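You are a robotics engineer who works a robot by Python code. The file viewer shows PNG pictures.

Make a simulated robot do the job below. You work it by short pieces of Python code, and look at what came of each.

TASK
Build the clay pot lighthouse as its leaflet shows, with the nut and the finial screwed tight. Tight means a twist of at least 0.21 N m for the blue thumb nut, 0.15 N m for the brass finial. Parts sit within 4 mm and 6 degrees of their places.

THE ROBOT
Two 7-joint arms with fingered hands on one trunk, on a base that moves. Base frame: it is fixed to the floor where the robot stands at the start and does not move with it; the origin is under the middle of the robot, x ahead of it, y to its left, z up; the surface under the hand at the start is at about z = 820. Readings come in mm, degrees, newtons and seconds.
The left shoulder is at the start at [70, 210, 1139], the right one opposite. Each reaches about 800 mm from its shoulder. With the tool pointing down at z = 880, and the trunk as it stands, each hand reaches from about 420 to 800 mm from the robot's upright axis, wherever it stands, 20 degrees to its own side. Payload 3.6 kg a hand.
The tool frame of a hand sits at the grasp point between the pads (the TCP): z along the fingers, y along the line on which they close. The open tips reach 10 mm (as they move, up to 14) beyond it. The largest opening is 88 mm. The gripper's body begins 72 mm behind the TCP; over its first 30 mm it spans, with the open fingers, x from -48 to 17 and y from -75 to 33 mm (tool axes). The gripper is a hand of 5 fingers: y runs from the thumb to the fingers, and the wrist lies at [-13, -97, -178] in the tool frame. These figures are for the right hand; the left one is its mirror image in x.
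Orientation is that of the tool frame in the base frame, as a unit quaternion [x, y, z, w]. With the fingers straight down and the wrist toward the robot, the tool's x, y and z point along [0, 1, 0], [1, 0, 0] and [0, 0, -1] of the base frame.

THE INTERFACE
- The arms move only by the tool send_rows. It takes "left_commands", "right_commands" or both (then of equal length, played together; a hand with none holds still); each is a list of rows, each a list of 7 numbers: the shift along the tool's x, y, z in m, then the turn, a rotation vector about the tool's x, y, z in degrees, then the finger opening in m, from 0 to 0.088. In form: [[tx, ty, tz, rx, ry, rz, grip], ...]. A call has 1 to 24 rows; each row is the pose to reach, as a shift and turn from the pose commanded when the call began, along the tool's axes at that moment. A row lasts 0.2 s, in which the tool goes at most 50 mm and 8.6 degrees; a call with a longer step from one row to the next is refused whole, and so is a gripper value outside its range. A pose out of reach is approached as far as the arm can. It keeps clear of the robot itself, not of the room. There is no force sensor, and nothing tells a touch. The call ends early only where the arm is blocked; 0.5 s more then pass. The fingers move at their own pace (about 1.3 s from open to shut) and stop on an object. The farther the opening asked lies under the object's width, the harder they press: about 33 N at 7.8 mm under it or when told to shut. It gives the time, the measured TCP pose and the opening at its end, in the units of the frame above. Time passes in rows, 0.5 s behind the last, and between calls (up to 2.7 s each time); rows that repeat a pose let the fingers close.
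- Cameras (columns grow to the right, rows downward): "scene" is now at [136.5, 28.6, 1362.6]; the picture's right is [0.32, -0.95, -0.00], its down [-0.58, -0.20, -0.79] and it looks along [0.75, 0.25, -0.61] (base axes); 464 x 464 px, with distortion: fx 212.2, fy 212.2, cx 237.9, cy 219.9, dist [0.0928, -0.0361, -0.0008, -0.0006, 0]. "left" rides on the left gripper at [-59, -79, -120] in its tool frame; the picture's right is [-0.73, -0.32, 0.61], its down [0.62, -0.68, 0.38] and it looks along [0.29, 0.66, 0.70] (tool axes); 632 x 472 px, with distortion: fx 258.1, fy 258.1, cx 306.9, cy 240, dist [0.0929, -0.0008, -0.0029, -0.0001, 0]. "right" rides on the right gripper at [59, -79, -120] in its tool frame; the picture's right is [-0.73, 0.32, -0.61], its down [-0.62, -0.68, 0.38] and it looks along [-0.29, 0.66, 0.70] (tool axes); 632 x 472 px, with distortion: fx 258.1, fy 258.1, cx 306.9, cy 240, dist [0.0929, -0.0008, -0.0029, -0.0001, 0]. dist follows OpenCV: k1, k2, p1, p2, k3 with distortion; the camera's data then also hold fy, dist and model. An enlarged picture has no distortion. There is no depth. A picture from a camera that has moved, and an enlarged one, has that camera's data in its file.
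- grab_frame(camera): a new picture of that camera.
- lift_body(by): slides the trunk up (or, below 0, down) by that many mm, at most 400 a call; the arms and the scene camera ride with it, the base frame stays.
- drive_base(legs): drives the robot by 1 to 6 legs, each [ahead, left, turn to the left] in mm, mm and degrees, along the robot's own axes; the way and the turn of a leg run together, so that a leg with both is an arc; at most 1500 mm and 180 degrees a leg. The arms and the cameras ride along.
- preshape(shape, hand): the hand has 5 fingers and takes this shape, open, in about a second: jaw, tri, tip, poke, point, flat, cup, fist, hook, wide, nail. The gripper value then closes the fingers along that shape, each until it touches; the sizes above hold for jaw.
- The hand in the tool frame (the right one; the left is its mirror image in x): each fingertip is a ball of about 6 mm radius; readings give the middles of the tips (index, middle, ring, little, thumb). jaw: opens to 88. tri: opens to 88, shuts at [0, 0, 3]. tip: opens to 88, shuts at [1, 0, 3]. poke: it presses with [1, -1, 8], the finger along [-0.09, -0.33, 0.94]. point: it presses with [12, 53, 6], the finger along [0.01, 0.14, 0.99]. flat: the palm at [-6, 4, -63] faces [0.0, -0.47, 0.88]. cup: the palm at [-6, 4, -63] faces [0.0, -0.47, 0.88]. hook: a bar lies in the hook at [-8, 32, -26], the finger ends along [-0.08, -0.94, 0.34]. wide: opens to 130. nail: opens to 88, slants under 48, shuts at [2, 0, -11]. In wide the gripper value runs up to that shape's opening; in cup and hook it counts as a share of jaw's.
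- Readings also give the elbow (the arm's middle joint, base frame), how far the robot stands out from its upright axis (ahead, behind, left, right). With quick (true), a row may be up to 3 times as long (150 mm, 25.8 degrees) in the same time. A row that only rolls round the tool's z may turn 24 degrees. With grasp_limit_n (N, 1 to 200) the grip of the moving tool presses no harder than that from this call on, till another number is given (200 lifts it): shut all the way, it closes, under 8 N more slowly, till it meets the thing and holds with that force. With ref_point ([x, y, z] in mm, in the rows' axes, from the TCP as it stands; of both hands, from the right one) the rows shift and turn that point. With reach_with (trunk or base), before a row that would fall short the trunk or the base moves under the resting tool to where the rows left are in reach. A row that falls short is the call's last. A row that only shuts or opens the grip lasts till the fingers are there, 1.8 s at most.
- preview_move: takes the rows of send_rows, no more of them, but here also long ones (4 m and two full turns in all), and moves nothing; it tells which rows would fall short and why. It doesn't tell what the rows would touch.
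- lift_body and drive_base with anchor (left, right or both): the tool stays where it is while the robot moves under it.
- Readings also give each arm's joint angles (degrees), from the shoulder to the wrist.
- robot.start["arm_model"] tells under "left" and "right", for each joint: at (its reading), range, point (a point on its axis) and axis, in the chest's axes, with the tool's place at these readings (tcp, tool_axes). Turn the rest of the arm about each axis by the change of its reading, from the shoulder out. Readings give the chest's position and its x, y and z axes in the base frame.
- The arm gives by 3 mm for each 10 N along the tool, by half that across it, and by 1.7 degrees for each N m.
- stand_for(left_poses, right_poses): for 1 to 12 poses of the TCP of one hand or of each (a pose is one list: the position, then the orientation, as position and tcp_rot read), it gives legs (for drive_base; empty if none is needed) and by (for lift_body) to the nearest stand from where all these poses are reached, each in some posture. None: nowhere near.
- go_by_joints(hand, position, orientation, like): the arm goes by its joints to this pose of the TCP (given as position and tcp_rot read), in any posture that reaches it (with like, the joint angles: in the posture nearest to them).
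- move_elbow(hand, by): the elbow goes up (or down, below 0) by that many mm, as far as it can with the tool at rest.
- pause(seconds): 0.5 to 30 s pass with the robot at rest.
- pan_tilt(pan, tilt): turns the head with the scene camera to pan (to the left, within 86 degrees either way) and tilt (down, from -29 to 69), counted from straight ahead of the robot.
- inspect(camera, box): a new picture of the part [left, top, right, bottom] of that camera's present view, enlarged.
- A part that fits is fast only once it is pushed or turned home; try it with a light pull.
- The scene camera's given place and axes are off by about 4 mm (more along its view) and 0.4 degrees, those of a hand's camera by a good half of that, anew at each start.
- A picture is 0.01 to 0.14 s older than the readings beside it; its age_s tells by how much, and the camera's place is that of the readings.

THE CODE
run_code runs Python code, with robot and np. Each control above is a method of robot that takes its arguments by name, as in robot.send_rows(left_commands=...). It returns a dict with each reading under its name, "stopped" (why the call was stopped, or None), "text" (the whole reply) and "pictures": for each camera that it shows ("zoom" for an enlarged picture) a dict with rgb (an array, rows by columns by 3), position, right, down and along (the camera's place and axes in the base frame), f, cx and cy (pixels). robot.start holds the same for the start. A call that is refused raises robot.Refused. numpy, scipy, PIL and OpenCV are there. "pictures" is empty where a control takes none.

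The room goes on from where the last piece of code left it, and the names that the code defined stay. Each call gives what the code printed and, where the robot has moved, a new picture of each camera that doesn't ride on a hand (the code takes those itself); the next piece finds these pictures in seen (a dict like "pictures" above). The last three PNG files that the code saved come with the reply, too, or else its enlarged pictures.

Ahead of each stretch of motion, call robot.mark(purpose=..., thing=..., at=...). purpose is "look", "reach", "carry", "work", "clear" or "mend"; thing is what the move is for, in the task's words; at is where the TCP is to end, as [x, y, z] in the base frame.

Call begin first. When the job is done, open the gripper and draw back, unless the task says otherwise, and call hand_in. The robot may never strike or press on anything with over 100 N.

Request:
begin()

```text
The code runs in /workdir/runs/start0.
time_s: 0.0
left_position: [514.4, 244.8, 1031.5]
left_tcp_rot: [0.707, 0.707, -0.001, -0.001]
left_opening: 87.6
left_shape: jaw
left_fingertips: [[-4.7, 49.0, 2.7], [9.4, 49.8, 2.8], [23.2, 49.7, 0.5], [36.4, 48.9, -15.9], [0.5, -49.6, 0.7]]
left_joint angles: [88.8, 64.0, -74.7, 118.8, 66.3, -80.9, 54.5]
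left_elbow: [230.4, 476.0, 1144.7]
right_position: [511.2, -164.6, 1098.0]
right_tcp_rot: [0.707, 0.707, 0.0, 0.0]
right_opening: 87.8
right_shape: jaw
right_fingertips: [[5.5, 49.8, 2.2], [-8.8, 49.0, 3.5], [-23.5, 49.9, 0.6], [-35.7, 48.3, -16.3], [-0.4, -49.9, 1.3]]
right_joint angles: [116.0, 50.3, -95.0, 115.2, 77.7, -80.9, 66.2]
right_elbow: [268.9, -428.6, 1231.2]
trunk travel left (down, up): [-675.0, 265.0]
robot x, y, heading: [-0.5, 0.3, 0.1]
stands out: [578.0, 267.0, 544.0, 492.0]
chest position: [2.2, -0.3, 1138.6]
chest axes: [[1.0, 0.0, -0.0027], [0.0, 1.0, -0.0003], [0.0027, 0.0003, 1.0]]
head pan, tilt: [18.8, 37.6]
at 0 s; pictures: scene
```

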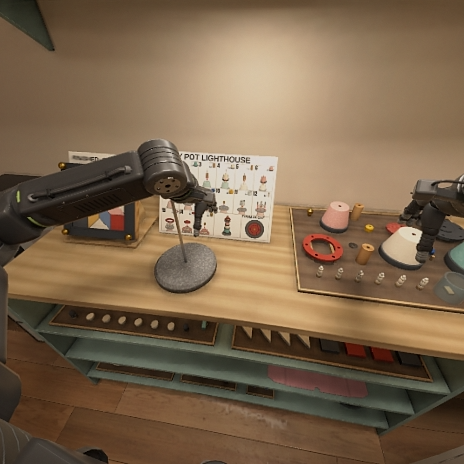

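```python
import json
print(robot.start.keys())
print(robot.start['arm_model'])
from PIL import Image
def save(p,name,s=1):
    im=Image.fromarray(p['rgb'].astype(np.uint8))
    if s!=1: im=im.resize((int(im.width*s),int(im.height*s)),Image.LANCZOS)
    im.save(name)
r=robot.inspect(camera='scene',box=[150,140,290,260]); save(r['pictures']['zoom'],'a.png'); print(r['text'])
r=robot.grab_frame(camera='left'); save(r['pictures']['left'],'b.png'); print(r['text'])
r=robot.grab_frame(camera='right'); save(r['pictures']['right'],'c.png'); print(r['text'])
```

```text
dict_keys(['stopped', 'text', 'time_s', 'left_position', 'left_tcp_rot', 'left_opening', 'left_shape', 'left_fingertips', 'left_joint angles', 'left_elbow', 'right_position', 'right_tcp_rot', 'right_opening', 'right_shape', 'right_fingertips', 'right_joint angles', 'right_elbow', 'trunk travel left (down, up)', 'robot x, y, heading', 'stands out', 'chest position', 'chest axes', 'head pan, tilt', 'pictures', 'arm_model'])
{'left': {'at': [88.8, 64.02, -74.66, 118.83, 66.34, -80.9, 54.45], 'range': [[-66.0, 170.0], [-23.0, 147.0], [-147.0, 147.0], [2.0, 144.0], [-164.0, 164.0], [-81.0, 81.0], [-172.0, 172.0]], 'point': [[67.0, 142.0, 0.4], [67.0, 209.9, 0.4], [107.3, 292.7, -0.3], [226.7, 473.4, 5.3], [301.6, 415.5, 29.2], [411.0, 256.4, 73.1], [444.2, 256.4, 29.3]], 'axis': [[0.0, -1.0, -0.0003], [0.0182, -0.0003, 0.9998], [-0.4379, -0.899, 0.0077], [0.2203, -0.1156, -0.9686], [-0.5524, 0.8036, -0.2216], [-0.6479, -0.5812, -0.4924], [-0.6052, 0.0003, 0.7961]], 'slides': [False, False, False, False, False, False, False], 'tcp': [508.6, 243.8, -104.3], 'tool_axes': [[0.0004, 1.0, -0.0001], [1.0, -0.0004, 0.0042], [0.0042, -0.0001, -1.0]]}, 'right': {'at': [115.98, 50.29, -94.98, 115.18, 77.68, -80.94, 66.24], 'range':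 [[-66.0, 170.0], [-23.0, 147.0], [-147.0, 147.0], [2.0, 144.0], [-164.0, 164.0], [-81.0, 81.0], [-172.0, 172.0]], 'point': [[67.0, -142.7, 0.3], [67.0, -210.6, 0.3], [119.7, -281.4, 26.1], [264.1, -428.1, 94.1], [326.7, -356.3, 115.5], [408.5, -177.4, 138.4], [441.8, -177.5, 94.6]], 'axis': [[0.0, -1.0, -0.0003], [0.4405, 0.0003, -0.8978], [0.5736, -0.7693, 0.2812], [-0.3789, 0.0552, 0.9238], [0.4131, 0.9033, 0.1155], [0.7281, -0.4039, 0.5538], [0.6052, -0.0006, -0.7961]], 'slides': [False, False, False, False, False, False, False], 'tcp': [506.1, -164.9, -39.0], 'tool_axes': [[0.0012, 1.0, 0.0001], [1.0, -0.0012, 0.0042], [0.0042, 0.0001, -1.0]]}}
3.35 times; it has an f, cx and cy of its own
taken
taken
at 0 s; pictures: a.png, b.png, c.png
```

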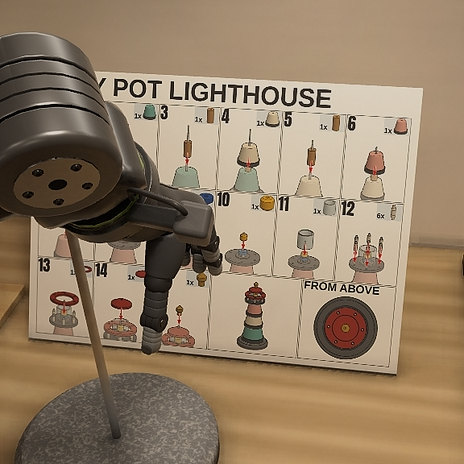

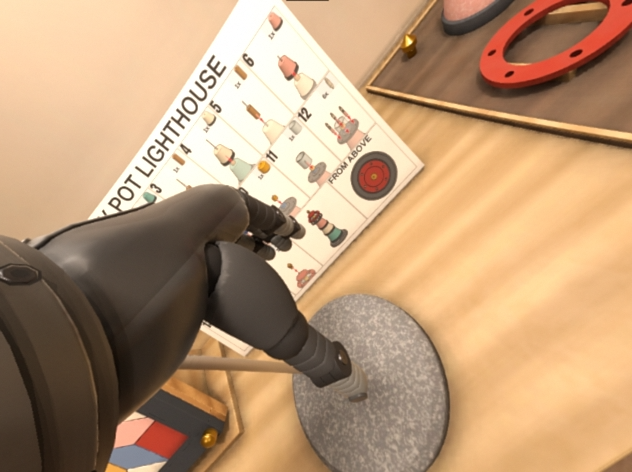

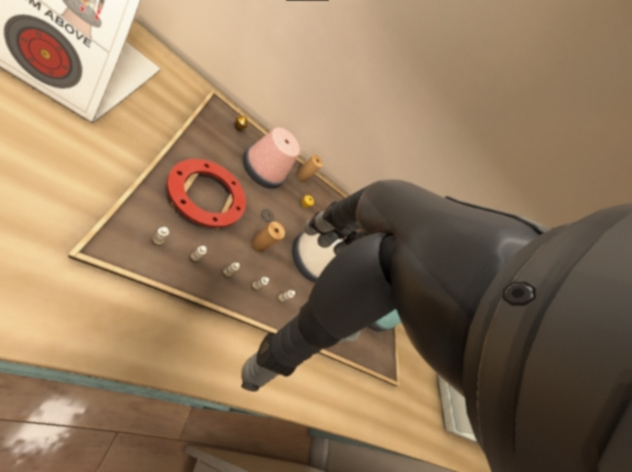

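```python
r=robot.inspect(camera='scene',box=[200,155,280,235]); save(r['pictures']['zoom'],'a.png',2); print(r['text'])
r=robot.inspect(camera='left',box=[130,0,430,300]); save(r['pictures']['zoom'],'b.png',2); print(r['text'])
r=robot.inspect(camera='scene',box=[290,180,464,330]); save(r['pictures']['zoom'],'c.png',2); print(r['text'])
```

```text
5.82 times; it has an f, cx and cy of its own
1.67 times; it has an f, cx and cy of its own
2.84 times; it has an f, cx and cy of its own
at 0 s; pictures: a.png, b.png, c.png
```

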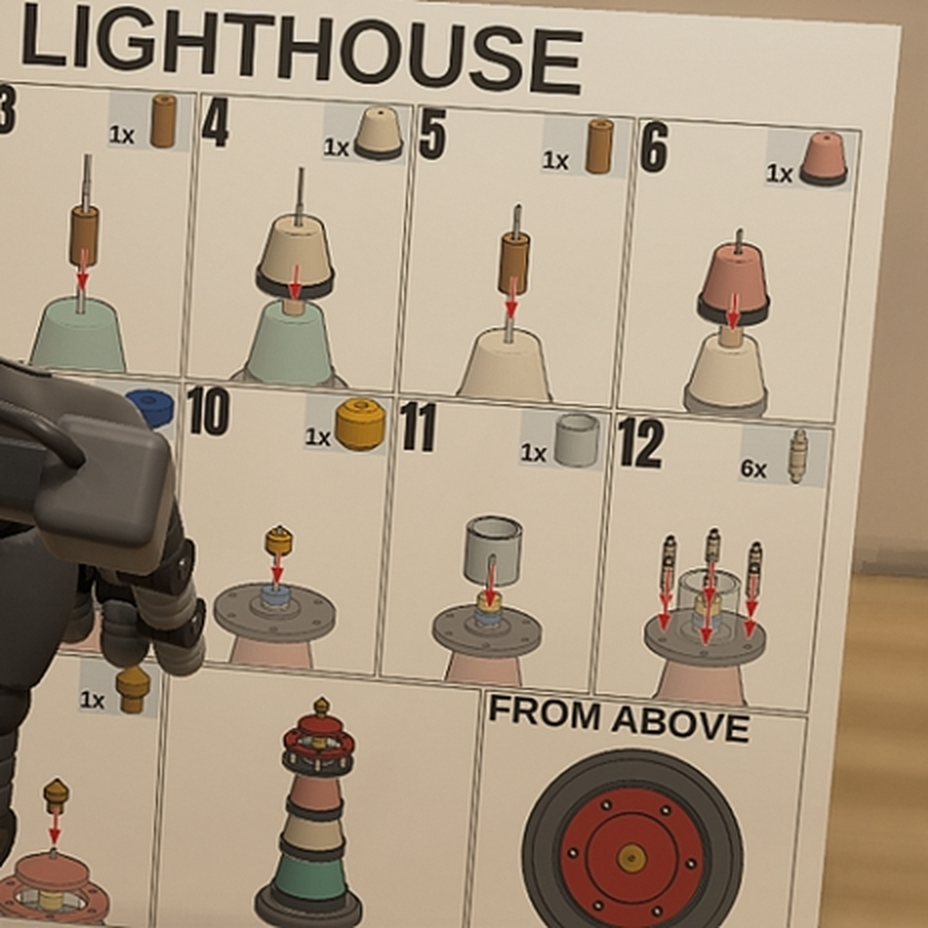

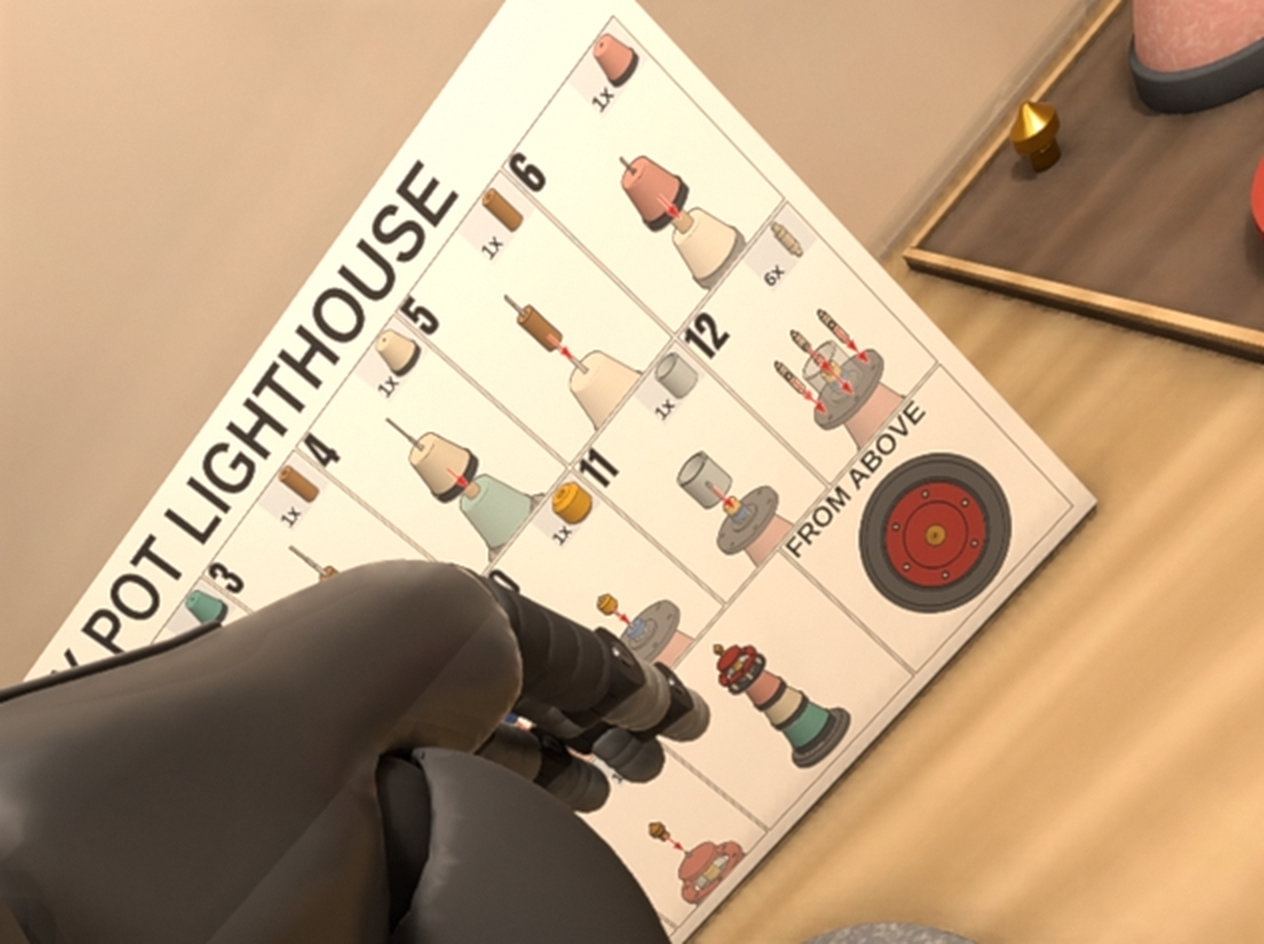

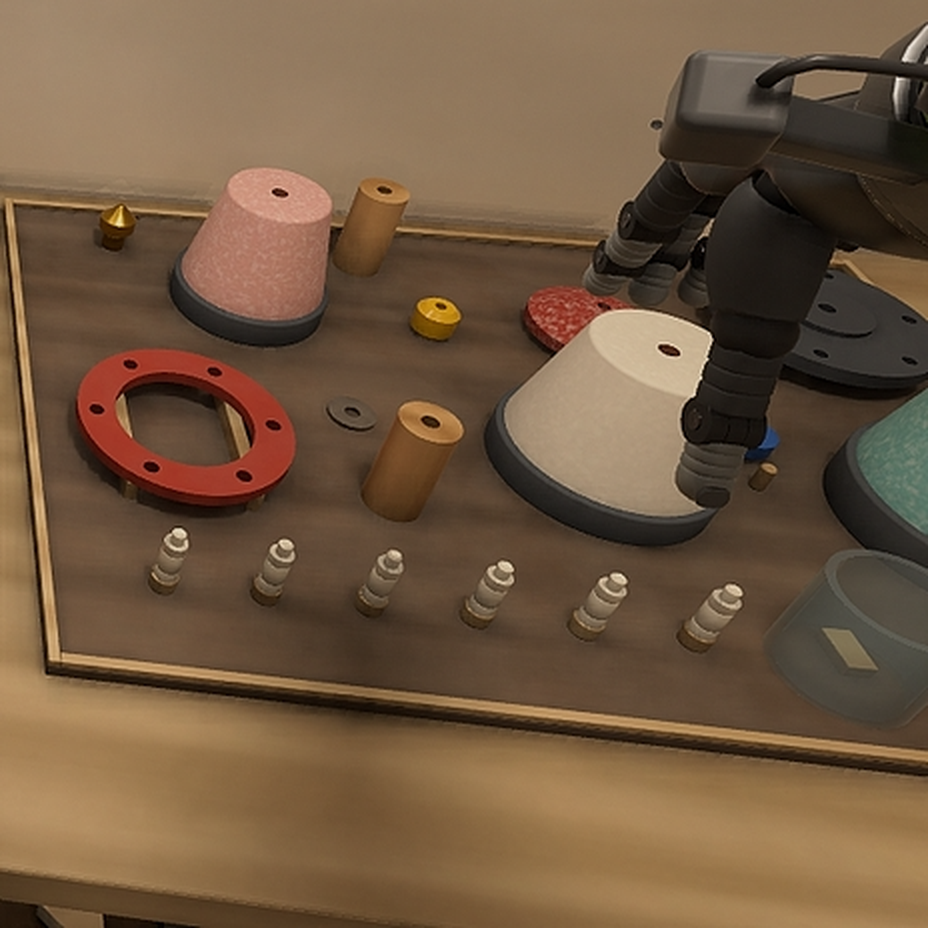

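```python
import cv2
from scipy.spatial.transform import Rotation as Rot
np.set_printoptions(precision=1,suppress=True,linewidth=160)
r=robot.grab_frame(camera='scene'); S0=r['pictures']['scene']
print({k:v for k,v in S0.items() if k!='rgb'})
r=robot.inspect(camera='scene',box=[140,190,240,300]); Z=r['pictures']['zoom']; print({k:v for k,v in Z.items() if k!='rgb'}); save(Z,'a.png',2)
def camK(p):
    fy=p.get('fy',p['f']); return np.array([[p['f'],0,p['cx']],[0,fy,p['cy']],[0,0,1.]]), np.array(p.get('dist',[0,0,0,0,0]),float)
def camR(p): return np.array([p['right'],p['down'],p['along']],float).T
def ray(p,u,v):
    K,d=camK(p)
    x=cv2.undistortPointsIter(np.array([[[u,v]]],float),K,d,None,None,(3,100,1e-9))[0,0]
    w=camR(p)@np.array([x[0],x[1],1.]); return np.array(p['position'],float), w/np.linalg.norm(w)
def onz(p,u,v,z):
    o,w=ray(p,u,v); return o+w*(z-o[2])/w[2]
def proj(p,X):
    K,d=camK(p); X=np.atleast_2d(np.array(X,float)); Xc=(X-np.array(p['position']))@camR(p)
    return cv2.projectPoints(Xc.reshape(-1,1,3),np.zeros(3),np.zeros(3),K,d)[0].reshape(-1,2)
def tri(*obs):
    A=np.zeros((3,3));b=np.zeros(3);R=[]
    for p,u,v in obs:
        o,w=ray(p,u,v);M=np.eye(3)-np.outer(w,w);A+=M;b+=M@o;R.append((o,M))
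    X=np.linalg.solve(A,b); return X,[round(float(np.linalg.norm(M@(X-o))),1) for o,M in R]
for n,(u,v,z) in dict(base=(185,262,840),tl=(291,208,825),bl=(297,291,825),edge1=(200,316,820),edge2=(440,352,820),leafL=(160,232,820),leafR=(270,243,820),wall=(280,205,820)).items(): print(n,onz(S0,u,v,z))
```

```text
{'position': array([ 136.5,   28.6, 1362.6]), 'right': array([ 0.3, -0.9, -0. ]), 'down': array([-0.6, -0.2, -0.8]), 'along': array([ 0.7,  0.3, -0.6]), 'f': 212.2, 'cx': 237.9, 'cy': 219.9, 'fy': 212.2, 'dist': array([ 0.1, -0. , -0. , -0. ,  0. ]), 'model': 'radial', 'age_s': 0.113}
{'position': array([ 136.5,   28.6, 1362.6]), 'right': array([ 0.3, -0.9, -0. ]), 'down': array([-0.6, -0.2, -0.8]), 'along': array([ 0.7,  0.3, -0.6]), 'f': 902.5, 'cx': 431.7, 'cy': 126.9, 'age_s': 0.113}
base [513.7 334.8 840. ]
tl [949.8  57.1 825. ]
bl [533.2 -14.5 825. ]
edge1 [380.6 216.1 820. ]
edge2 [ 486.5 -330.8  820. ]
leafL [630.8 513.3 820. ]
leafR [706.3  99.  820. ]
wall [965.9 107.9 820. ]
at 0 s; pictures: a.png
```

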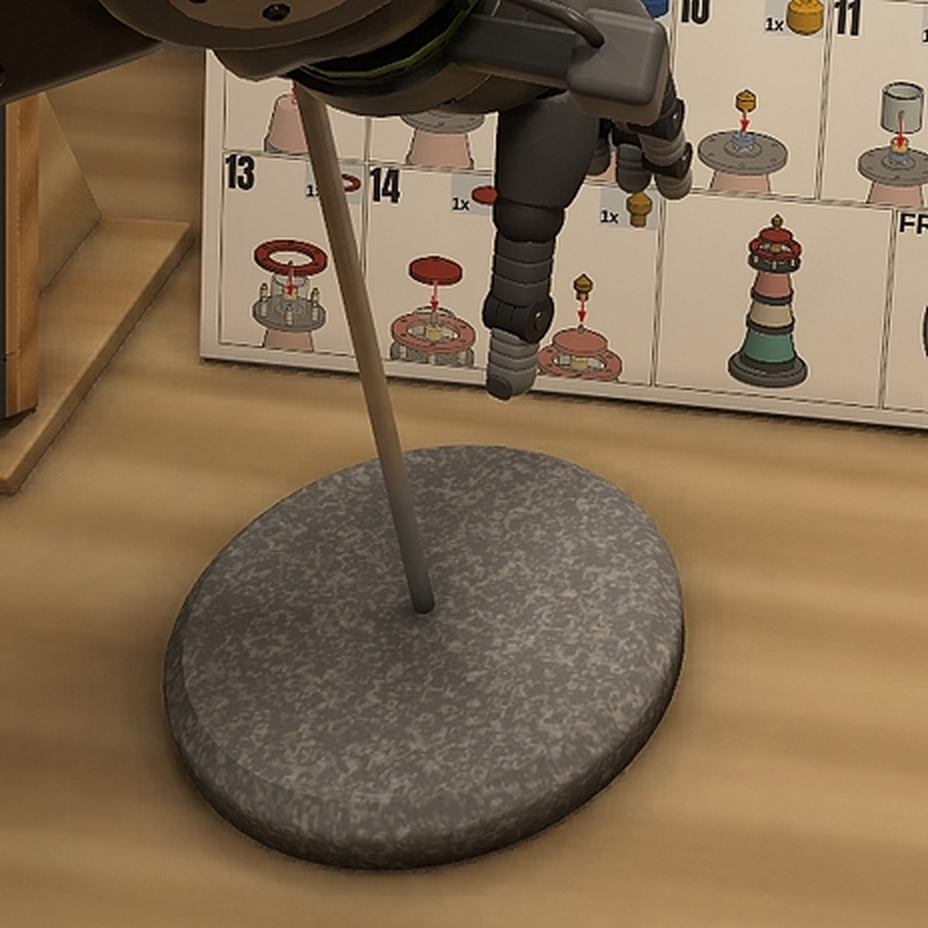

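```python
L0=robot.grab_frame(camera='left')['pictures']['left']; R0=robot.grab_frame(camera='right')['pictures']['right']
ZS0=robot.inspect(camera='scene',box=[290,180,464,330])['pictures']['zoom']
ZB0=Z
robot.mark(purpose='look',thing='tray of parts',at=[511,-165,1098])
r=robot.pan_tilt(pan=-20,tilt=42); print(r['text'])
S1=robot.grab_frame(camera='scene')['pictures']['scene']
r=robot.inspect(camera='scene',box=[130,100,370,300]); save(r['pictures']['zoom'],'a.png',2)
r=robot.inspect(camera='right',box=[130,80,430,400]); save(r['pictures']['zoom'],'b.png',2)
```

```text
time_s: 1.4
left_position: [514.6, 244.7, 1031.7]
left_tcp_rot: [0.707, 0.707, -0.001, 0.0]
left_opening: 87.6
left_shape: jaw
left_fingertips: [[-4.7, 49.0, 2.7], [9.4, 49.8, 2.8], [23.2, 49.7, 0.5], [36.4, 48.9, -15.9], [0.5, -49.6, 0.7]]
left_joint angles: [88.8, 64.0, -74.6, 118.7, 66.4, -80.9, 54.4]
left_elbow: [230.4, 476.0, 1144.7]
right_position: [511.5, -164.6, 1098.4]
right_tcp_rot: [0.707, 0.707, 0.0, 0.0]
right_opening: 87.8
right_shape: jaw
right_fingertips: [[5.5, 49.8, 2.2], [-8.8, 49.0, 3.5], [-23.5, 49.9, 0.6], [-35.7, 48.3, -16.3], [-0.4, -49.9, 1.3]]
right_joint angles: [116.0, 50.2, -95.0, 115.0, 77.8, -81.0, 66.1]
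right_elbow: [265.2, -424.7, 1233.7]
trunk travel left (down, up): [-675.0, 265.0]
robot x, y, heading: [-0.5, 0.3, 0.1]
stands out: [578.0, 267.0, 544.0, 491.0]
chest position: [2.2, -0.3, 1138.6]
chest axes: [[1.0, 0.0, -0.0027], [0.0, 1.0, -0.0003], [0.0027, 0.0003, 1.0]]
head pan, tilt: [-19.9, 42.1]
at 1 s; pictures: scene, a.png, b.png
```

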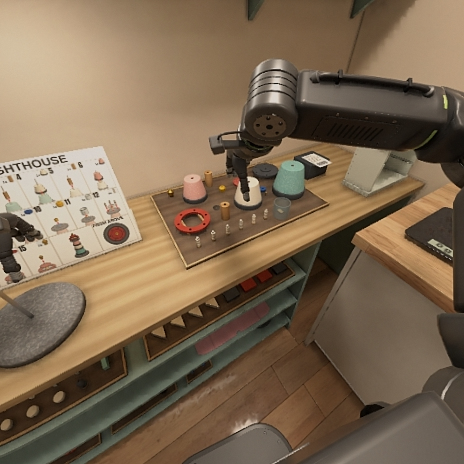

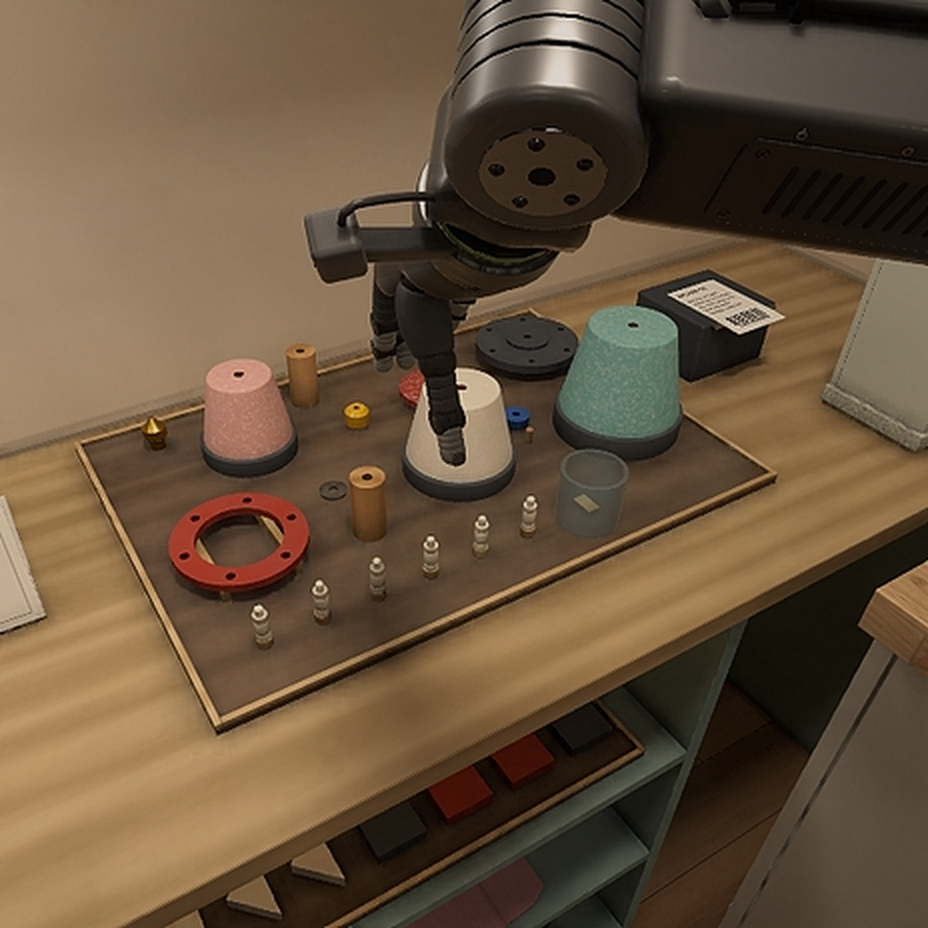

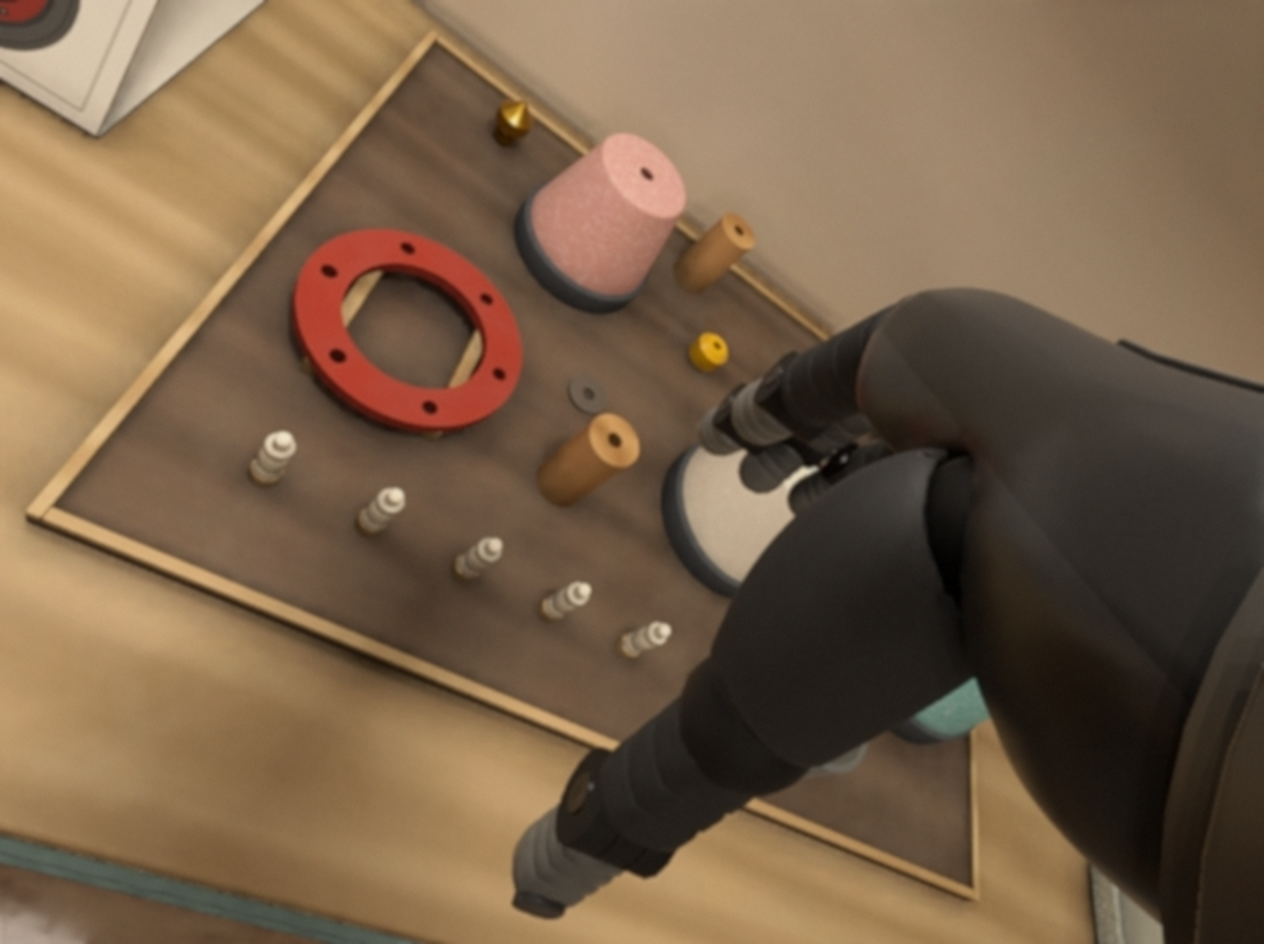

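```python
V={}
def scaled(p,s):
    q=dict(p); q['rgb']=np.array(Image.fromarray(p['rgb'].astype(np.uint8)).resize((int(round(p['rgb'].shape[1]*s)),int(round(p['rgb'].shape[0]*s))),Image.LANCZOS))
    q['f']=p['f']*s; q['fy']=p.get('fy',p['f'])*s; q['cx']=(p['cx']+.5)*s-.5; q['cy']=(p['cy']+.5)*s-.5; return q
def zoom(name,cam,box,s=2,sv=True):
    p=robot.inspect(camera=cam,box=[int(round(b)) for b in box])['pictures']['zoom']; V[name]=scaled(p,s)
    if sv: save(V[name],name+'.png')
    return V[name]
zoom('s1','scene',[165,160,245,240]); zoom('s2','scene',[230,150,310,230]); zoom('r1','right',[215,100,335,230])
for k in V: print(k,V[k]['rgb'].shape,V[k]['f'],V[k]['position'])
```

```text
s1 (928, 928, 3) 2477.0 [ 133.   -28.4 1356. ]
s2 (928, 928, 3) 2482.2 [ 133.   -28.4 1356. ]
r1 (944, 1264, 3) 1935.8 [ 433.7 -104.1 1219.4]
at 1 s; pictures: s1.png, s2.png, r1.png
```

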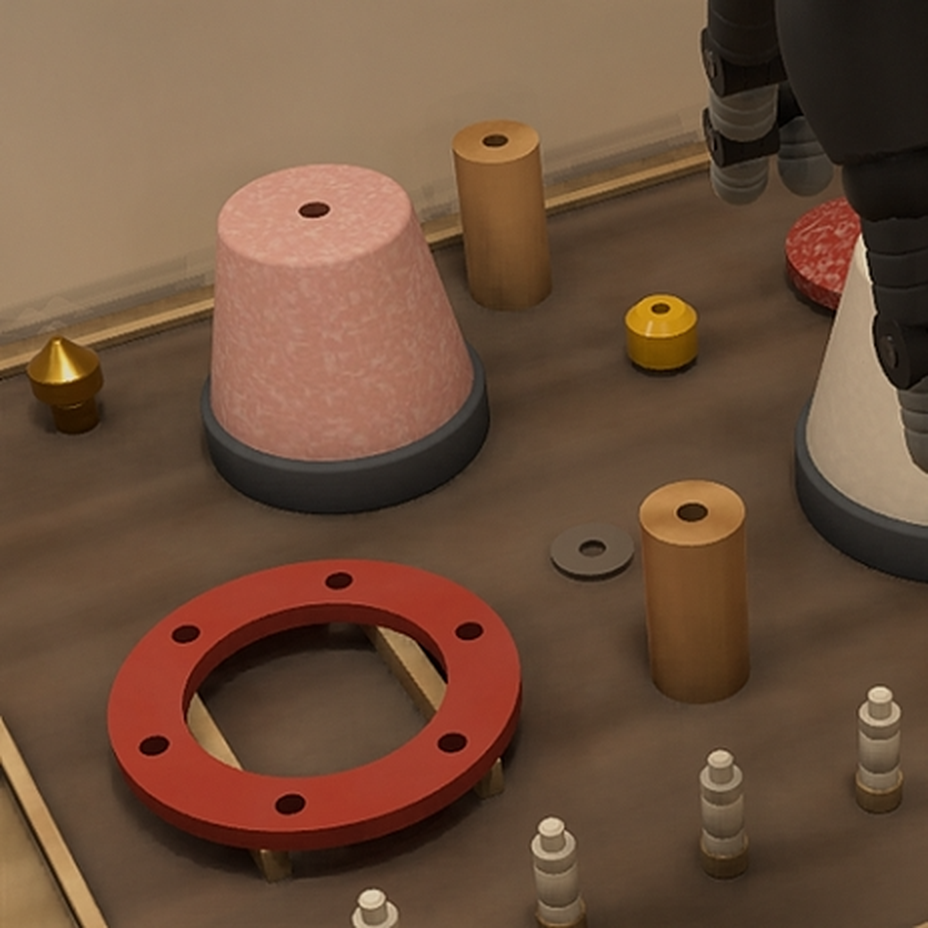

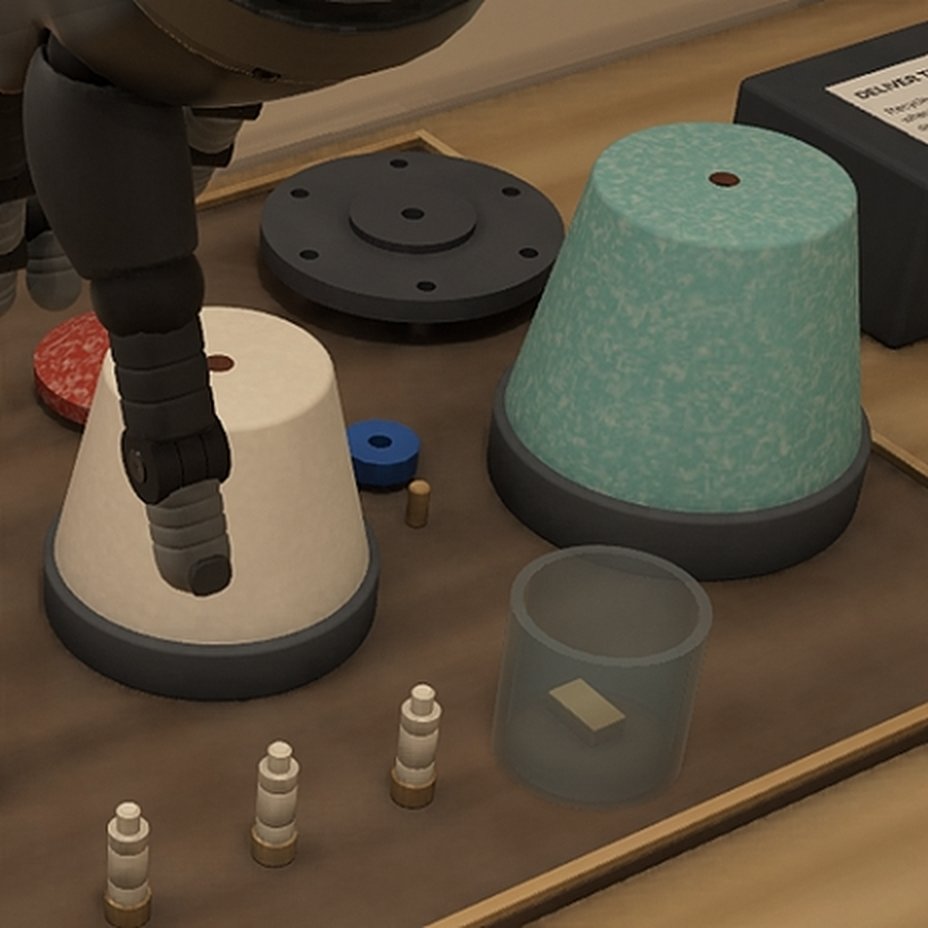

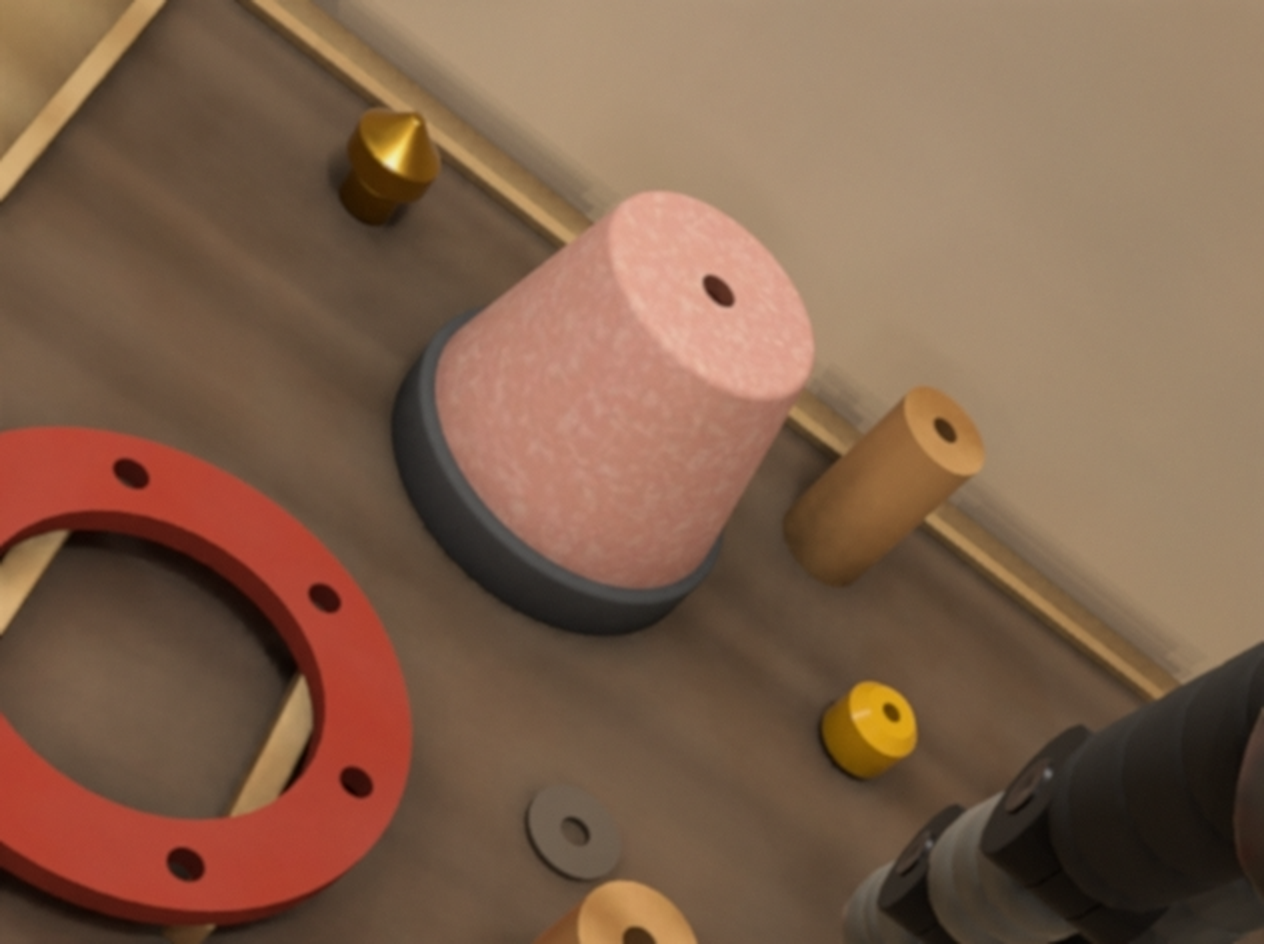

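```python
s1,s2,r1=V['s1'],V['s2'],V['r1']
for n,a,b in [('pink',(314,210),(718,290)),('sp_far',(495,141),(945,430)),('lamp',(661,309),(891,712)),('washer',(592,548),(574,830)),('finial',(56,338),(416,121)),('ringA',(339,581),(131,473)),('ringB',(469,631),(325,598)),('ringC',(452,742),(357,782)),('ringD',(290,804),(186,864)),('sp_near',(692,512),(639,938))]:
    print(n,*tri((s1,*a),(r1,*b)))
zoom('r2','right',[170,190,330,330]); zoom('s3','scene',[180,195,260,275]); zoom('l1','left',[100,280,460,472])
```

```text
pink [ 856.3 -105.4  930.9] [2.0, 2.0]
sp_far [ 916.2 -178.1  910. ] [2.5, 2.5]
lamp [ 893.7 -228.2  840.4] [3.4, 3.4]
washer [ 784.6 -170.   824.7] [3.4, 3.4]
finial [905.  -16.5 869.8] [1.2, 1.2]
ringA [646.9 -64.5 959.2] [15.7, 15.7]
ringB [707.7 -99.4 889.6] [23.9, 23.9]
ringC [ 869.  -123.6  674.8] [4.8, 4.8]
ringD [737.1 -75.8 778.1] [21.1, 21.1]
sp_near [ 723.  -188.4  880. ] [3.9, 3.9]
at 1 s; pictures: r2.png, s3.png, l1.png
```

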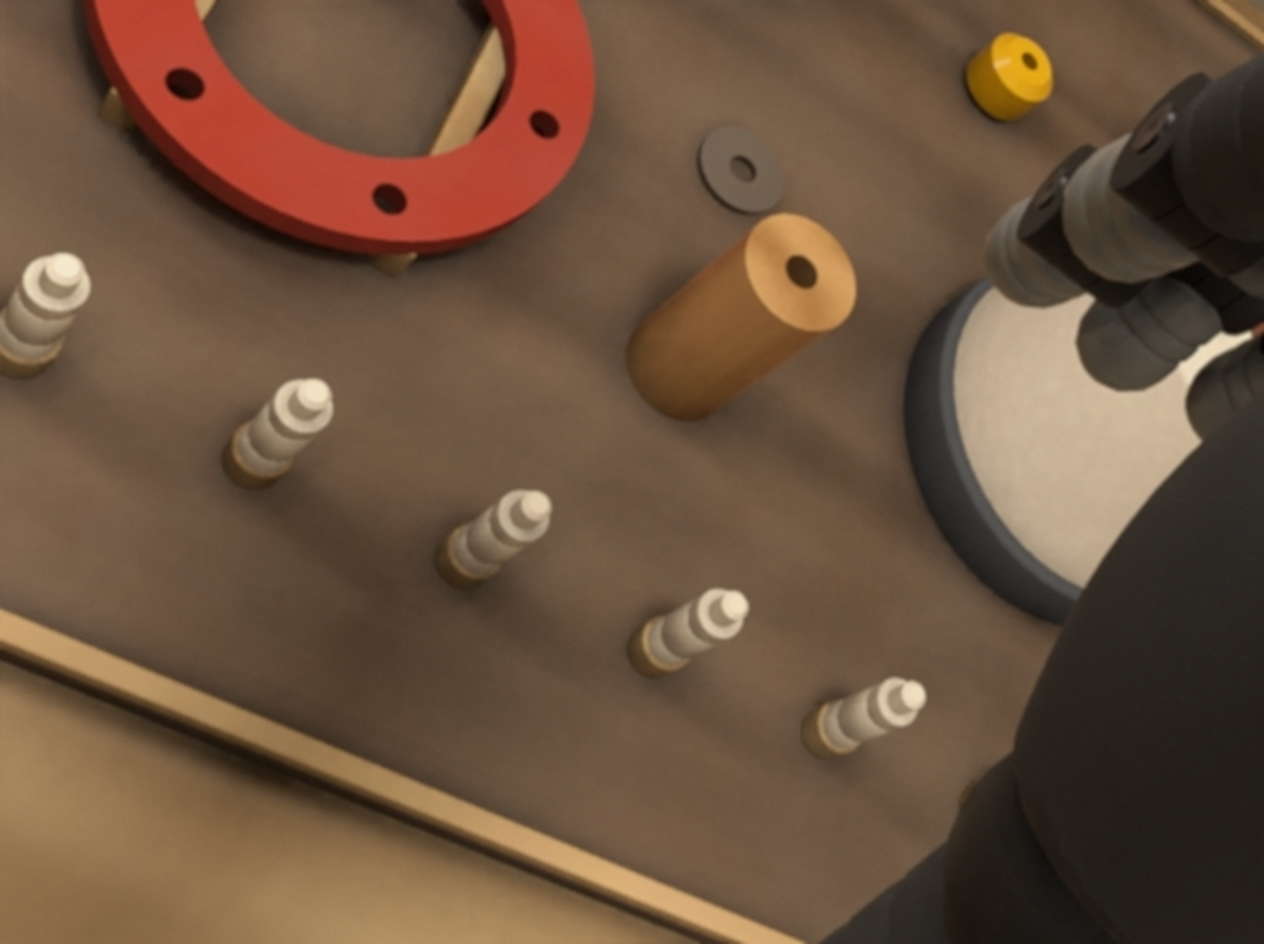

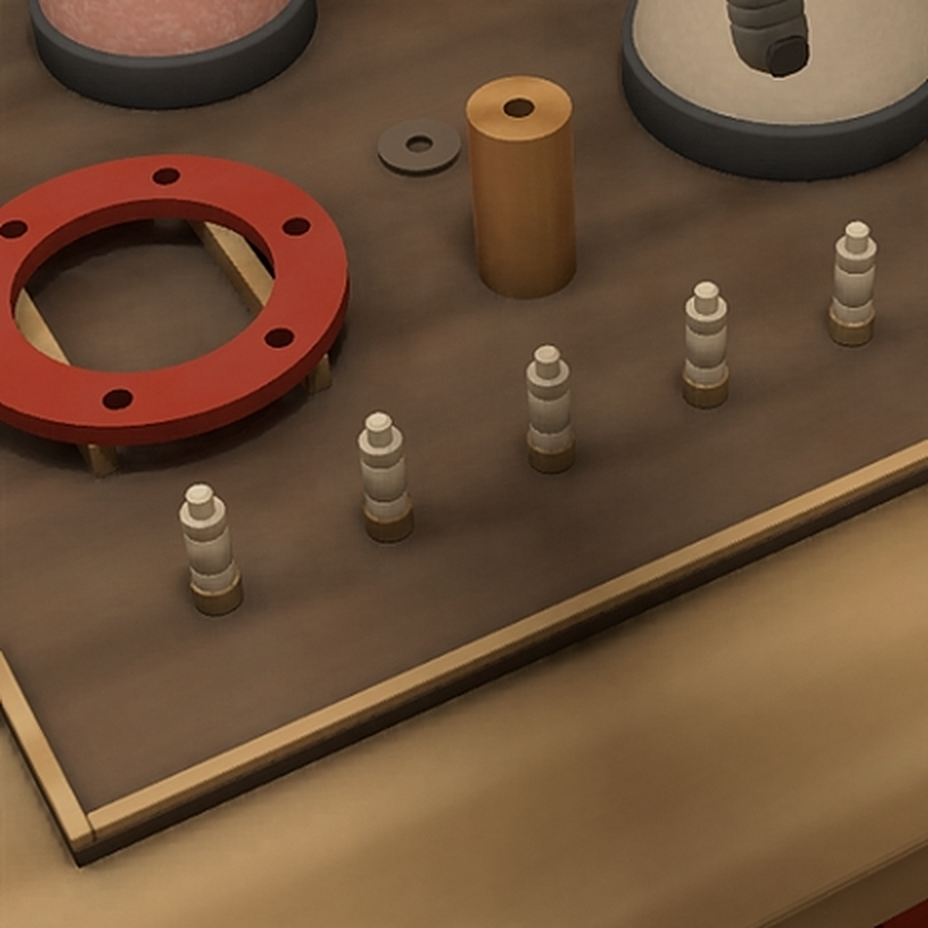

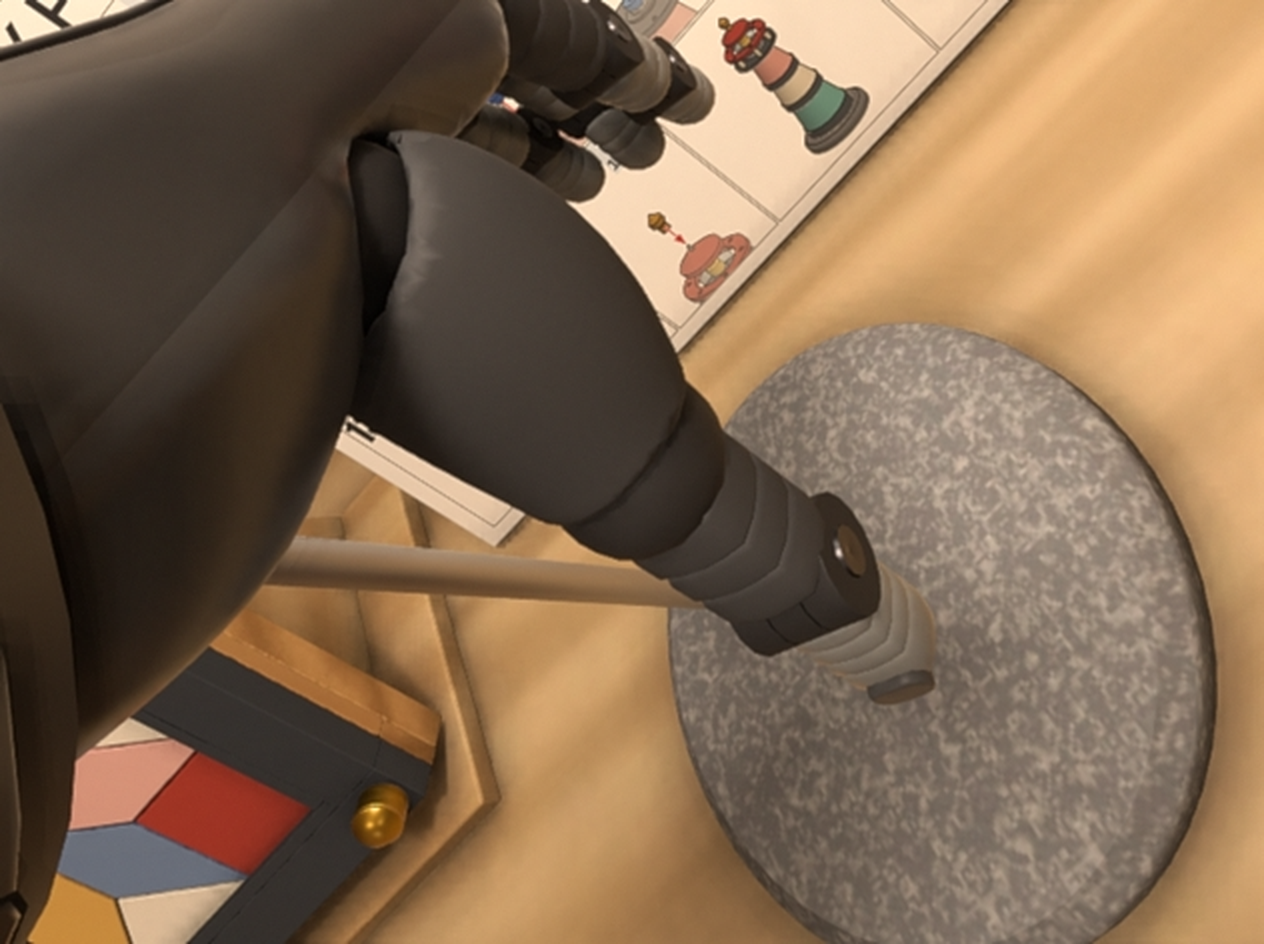

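```python
for n,(u,v,z) in dict(cab_floor=(307,343,0),cab_floor2=(360,415,0),cab_top=(355,236,880),cab_top2=(462,316,880),cab_top3=(450,188,880),shelf_floor=(290,330,0),shelf_floor2=(130,440,0),basefront=(262,424,250),basefront2=(185,460,250),edgeA=(0,405,820),edgeB=(422,186,820),edgeC=(200,292,820),trayNR=(328,203,826),trayNL=(187,267,826),trayFL=(152,196,826)).items(): print(n,onz(S1,u,v,z))
for n,p,u,v,z in [('green',s2,724,179,960),('cream',s2,218,363,940),('gal',s2,413,213,850),('nut',s2,380,441,836),('glass',s2,611,605,880),('peg',s2,417,521,824),('roof',s2,130,360,835)]: print(n,onz(p,u,v,z))
AM=robot.start['arm_model']
def fk(hand,q):
    m=AM[hand]; R=np.eye(3); t=np.zeros(3); pts=[]; axs=[]
    for i in range(7):
        p=np.array(m['point'][i]); a=np.array(m['axis'][i]); a=a/np.linalg.norm(a)
        pts.append(R@p+t); axs.append(R@a)
        Ri=Rot.from_rotvec(a*np.radians(q[i]-m['at'][i])).as_matrix()
        t=R@(p-Ri@p)+t; R=R@Ri
    return R@np.array(m['tcp'])+t, R@np.array(m['tool_axes']).T, np.array(pts), np.array(axs)
for h in ('left','right'):
    P,Rm,pts,axs=fk(h,[0,0,0,0,0,0,0]); print(h,P,'\n',np.round(Rm,2).tolist(),'\n',pts,'\n',np.round(axs,2).tolist())
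r=robot.inspect(camera='scene',box=[140,250,464,464]); save(r['pictures']['zoom'],'a.png',2)
```

```text
cab_floor [ 423.5 -554.     0. ]
cab_floor2 [  91.8 -612.6    0. ]
cab_top [ 438.4 -515.6  880. ]
cab_top2 [ 173.9 -555.7  880. ]
cab_top3 [  522.8 -1019.9   880. ]
shelf_floor [ 514.7 -498.7    0. ]
shelf_floor2 [365.7 380.3   0. ]
basefront [ 199.4 -148.3  250. ]
basefront2 [208.7 131.5 250. ]
edgeA [354.7 362.5 820. ]
edgeB [  623.1 -1053.6   820. ]
edgeC [449.9 -34.6 820. ]
trayNR [ 654.6 -602.6  826. ]
trayNL [538.2 -15.4 826. ]
trayFL [943.3  58.2 826. ]
green [ 764.6 -479.5  960. ]
cream [ 745.9 -292.4  940. ]
gal [ 958.1 -468.7  850. ]
nut [ 828.5 -395.   836. ]
glass [ 661.4 -393.6  880. ]
peg [ 792.5 -394.2  824. ]
roof [ 914.3 -327.6  835. ]
left [  39.6  197.6 -797.9] 
 [[-0.0, 0.8, -0.6], [1.0, 0.0, 0.0], [0.0, -0.6, -0.8]] 
 [[  67.   142.     0.4]
 [  67.   209.9    0.4]
 [  67.2  210.   -91.7]
 [  97.   210.1 -306.3]
 [  68.1  210.1 -399.6]
 [  68.7  210.2 -597.6]
 [  68.7  210.1 -652.5]] 
 [[0.0, -1.0, -0.0], [1.0, -0.0, 0.0], [-0.0, -0.0, 1.0], [0.0, -1.0, -0.0], [-0.0, -0.0, 1.0], [-0.0, -1.0, -0.0], [-0.0, -0.0, 1.0]]
right [  39.5 -197.9 -798.1] 
 [[-0.0, 0.8, -0.6], [1.0, 0.0, 0.0], [0.0, -0.6, -0.8]] 
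 [[  67.  -142.7    0.3]
 [  67.  -210.6    0.3]
 [  67.2 -210.7  -91.7]
 [  97.  -210.6 -306.4]
 [  68.1 -210.6 -399.7]
 [  68.7 -210.5 -597.7]
 [  68.8 -210.5 -652.8]] 
 [[0.0, -1.0, -0.0], [-1.0, 0.0, -0.0], [0.0, 0.0, -1.0], [-0.0, -1.0, -0.0], [0.0, 0.0, -1.0], [0.0, -1.0, -0.0], [0.0, 0.0, -1.0]]
at 1 s; pictures: a.png
```

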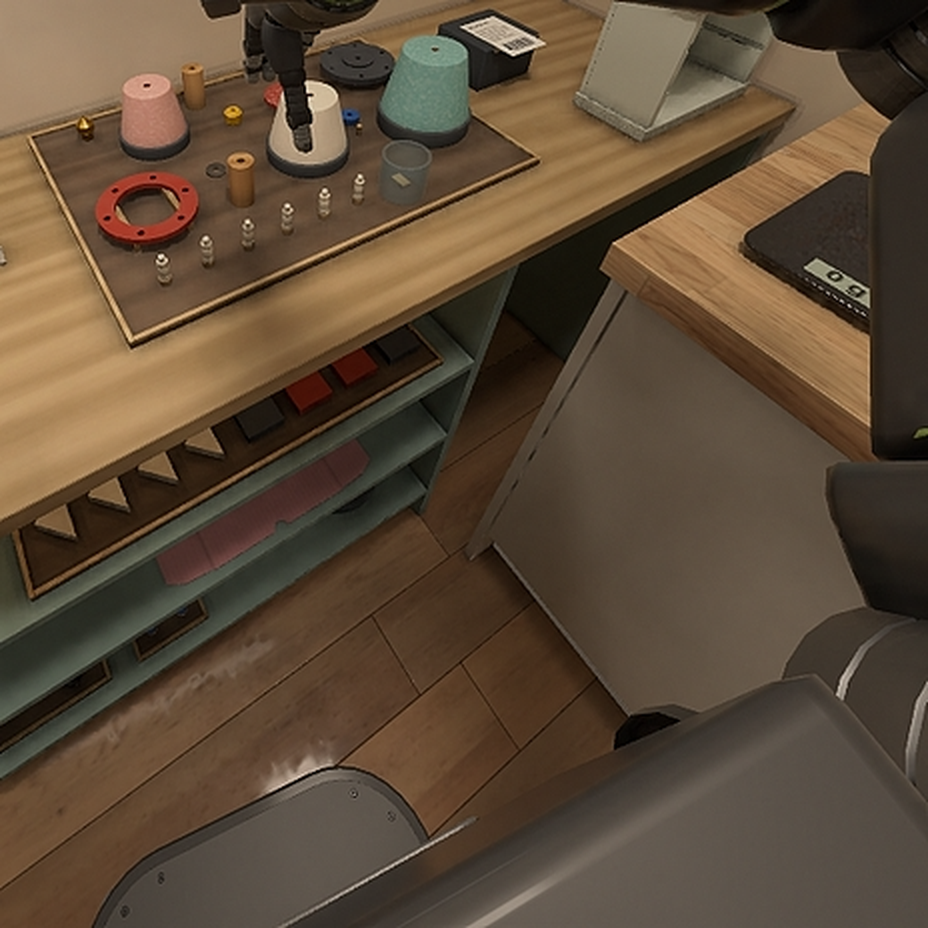

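```python
from scipy.optimize import least_squares
print(repr(robot.start['right_tcp_rot']),repr(robot.start['right_position']))
def Rz(d): return Rot.from_euler('z',d,degrees=True).as_matrix()
def ori(psi,a=0,hand='right',b=0):
    # closing axis y level at heading psi; a = tilt of the fingers about y (index side up); b = extra turn about tool x
    R0=np.array([[0,1,0],[1,0,0],[0,0,-1.]]).T
    s=1 if hand=='right' else -1
    return Rz(psi)@R0@Rot.from_euler('y',s*a,degrees=True).as_matrix()@Rot.from_euler('x',b,degrees=True).as_matrix()
print(np.round(ori(0,45),2), np.round(ori(0,90,'left'),2))
def ik(hand,P,Rm,q0=None,tries=3):
    m=AM[hand]; lo,hi=np.array(m['range']).T
    best=None
    seeds=[q0] if q0 is not None else []
    seeds+= [np.array(m['at']),np.array([40,25,-30,70,30,-20,0.]),np.array([70,40,-60,50,60,-40,40.])]
    for q in seeds[:tries]:
        q=np.clip(q,lo+1,hi-1)
        def f(x):
            p,R,_,_=fk(hand,x); return np.r_[p-P,Rot.from_matrix(R@Rm.T).as_rotvec()*200,(x-q)*0.003]
        s=least_squares(f,q,bounds=(lo,hi),max_nfev=40,x_scale=10)
        e=np.linalg.norm(s.fun[:6])
        if best is None or e<best[1]: best=(s.x,e)
        if e<1: break
    return best
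def tochest(P,Rm,st):
    X,Y,h,zc=st; return Rz(-h)@(np.array(P,float)-[X,Y,zc]),Rz(-h)@Rm
def quat(Rm): return Rot.from_matrix(Rm).as_quat().tolist()
poses=[list(p)+quat(ori(*o)) for p,o in [((905,-16,850),(15,0)),((916,-178,880),(-30,40)),((958,-469,845),(-20,0)),((914,-328,835),(-10,0)),((765,-480,930),(-60,45)),((514,335,930),(20,45)),((514,335,1180),(60,0)),((514,335,1130),(30,0)),((514,335,1130),(90,0))]]
print(robot.stand_for(right_poses=poses))
```

```text
[0.707, 0.707, 0.0, 0.0] [511.2, -164.6, 1098.0]
[[ 0.   1.   0. ]
 [ 0.7  0.   0.7]
 [ 0.7  0.  -0.7]] [[ 0.  1.  0.]
 [ 0.  0. -1.]
 [-1.  0. -0.]]
{'stopped': None, 'text': 'legs: [[150.0, -150.0, 0.0], [0.0, 0.0, 60.0]]\nby: 0.0', 'legs': [[150.0, -150.0, 0.0], [0.0, 0.0, 60.0]], 'by': 0.0, 'pictures': {}}
at 1 s; pictures: scene
```

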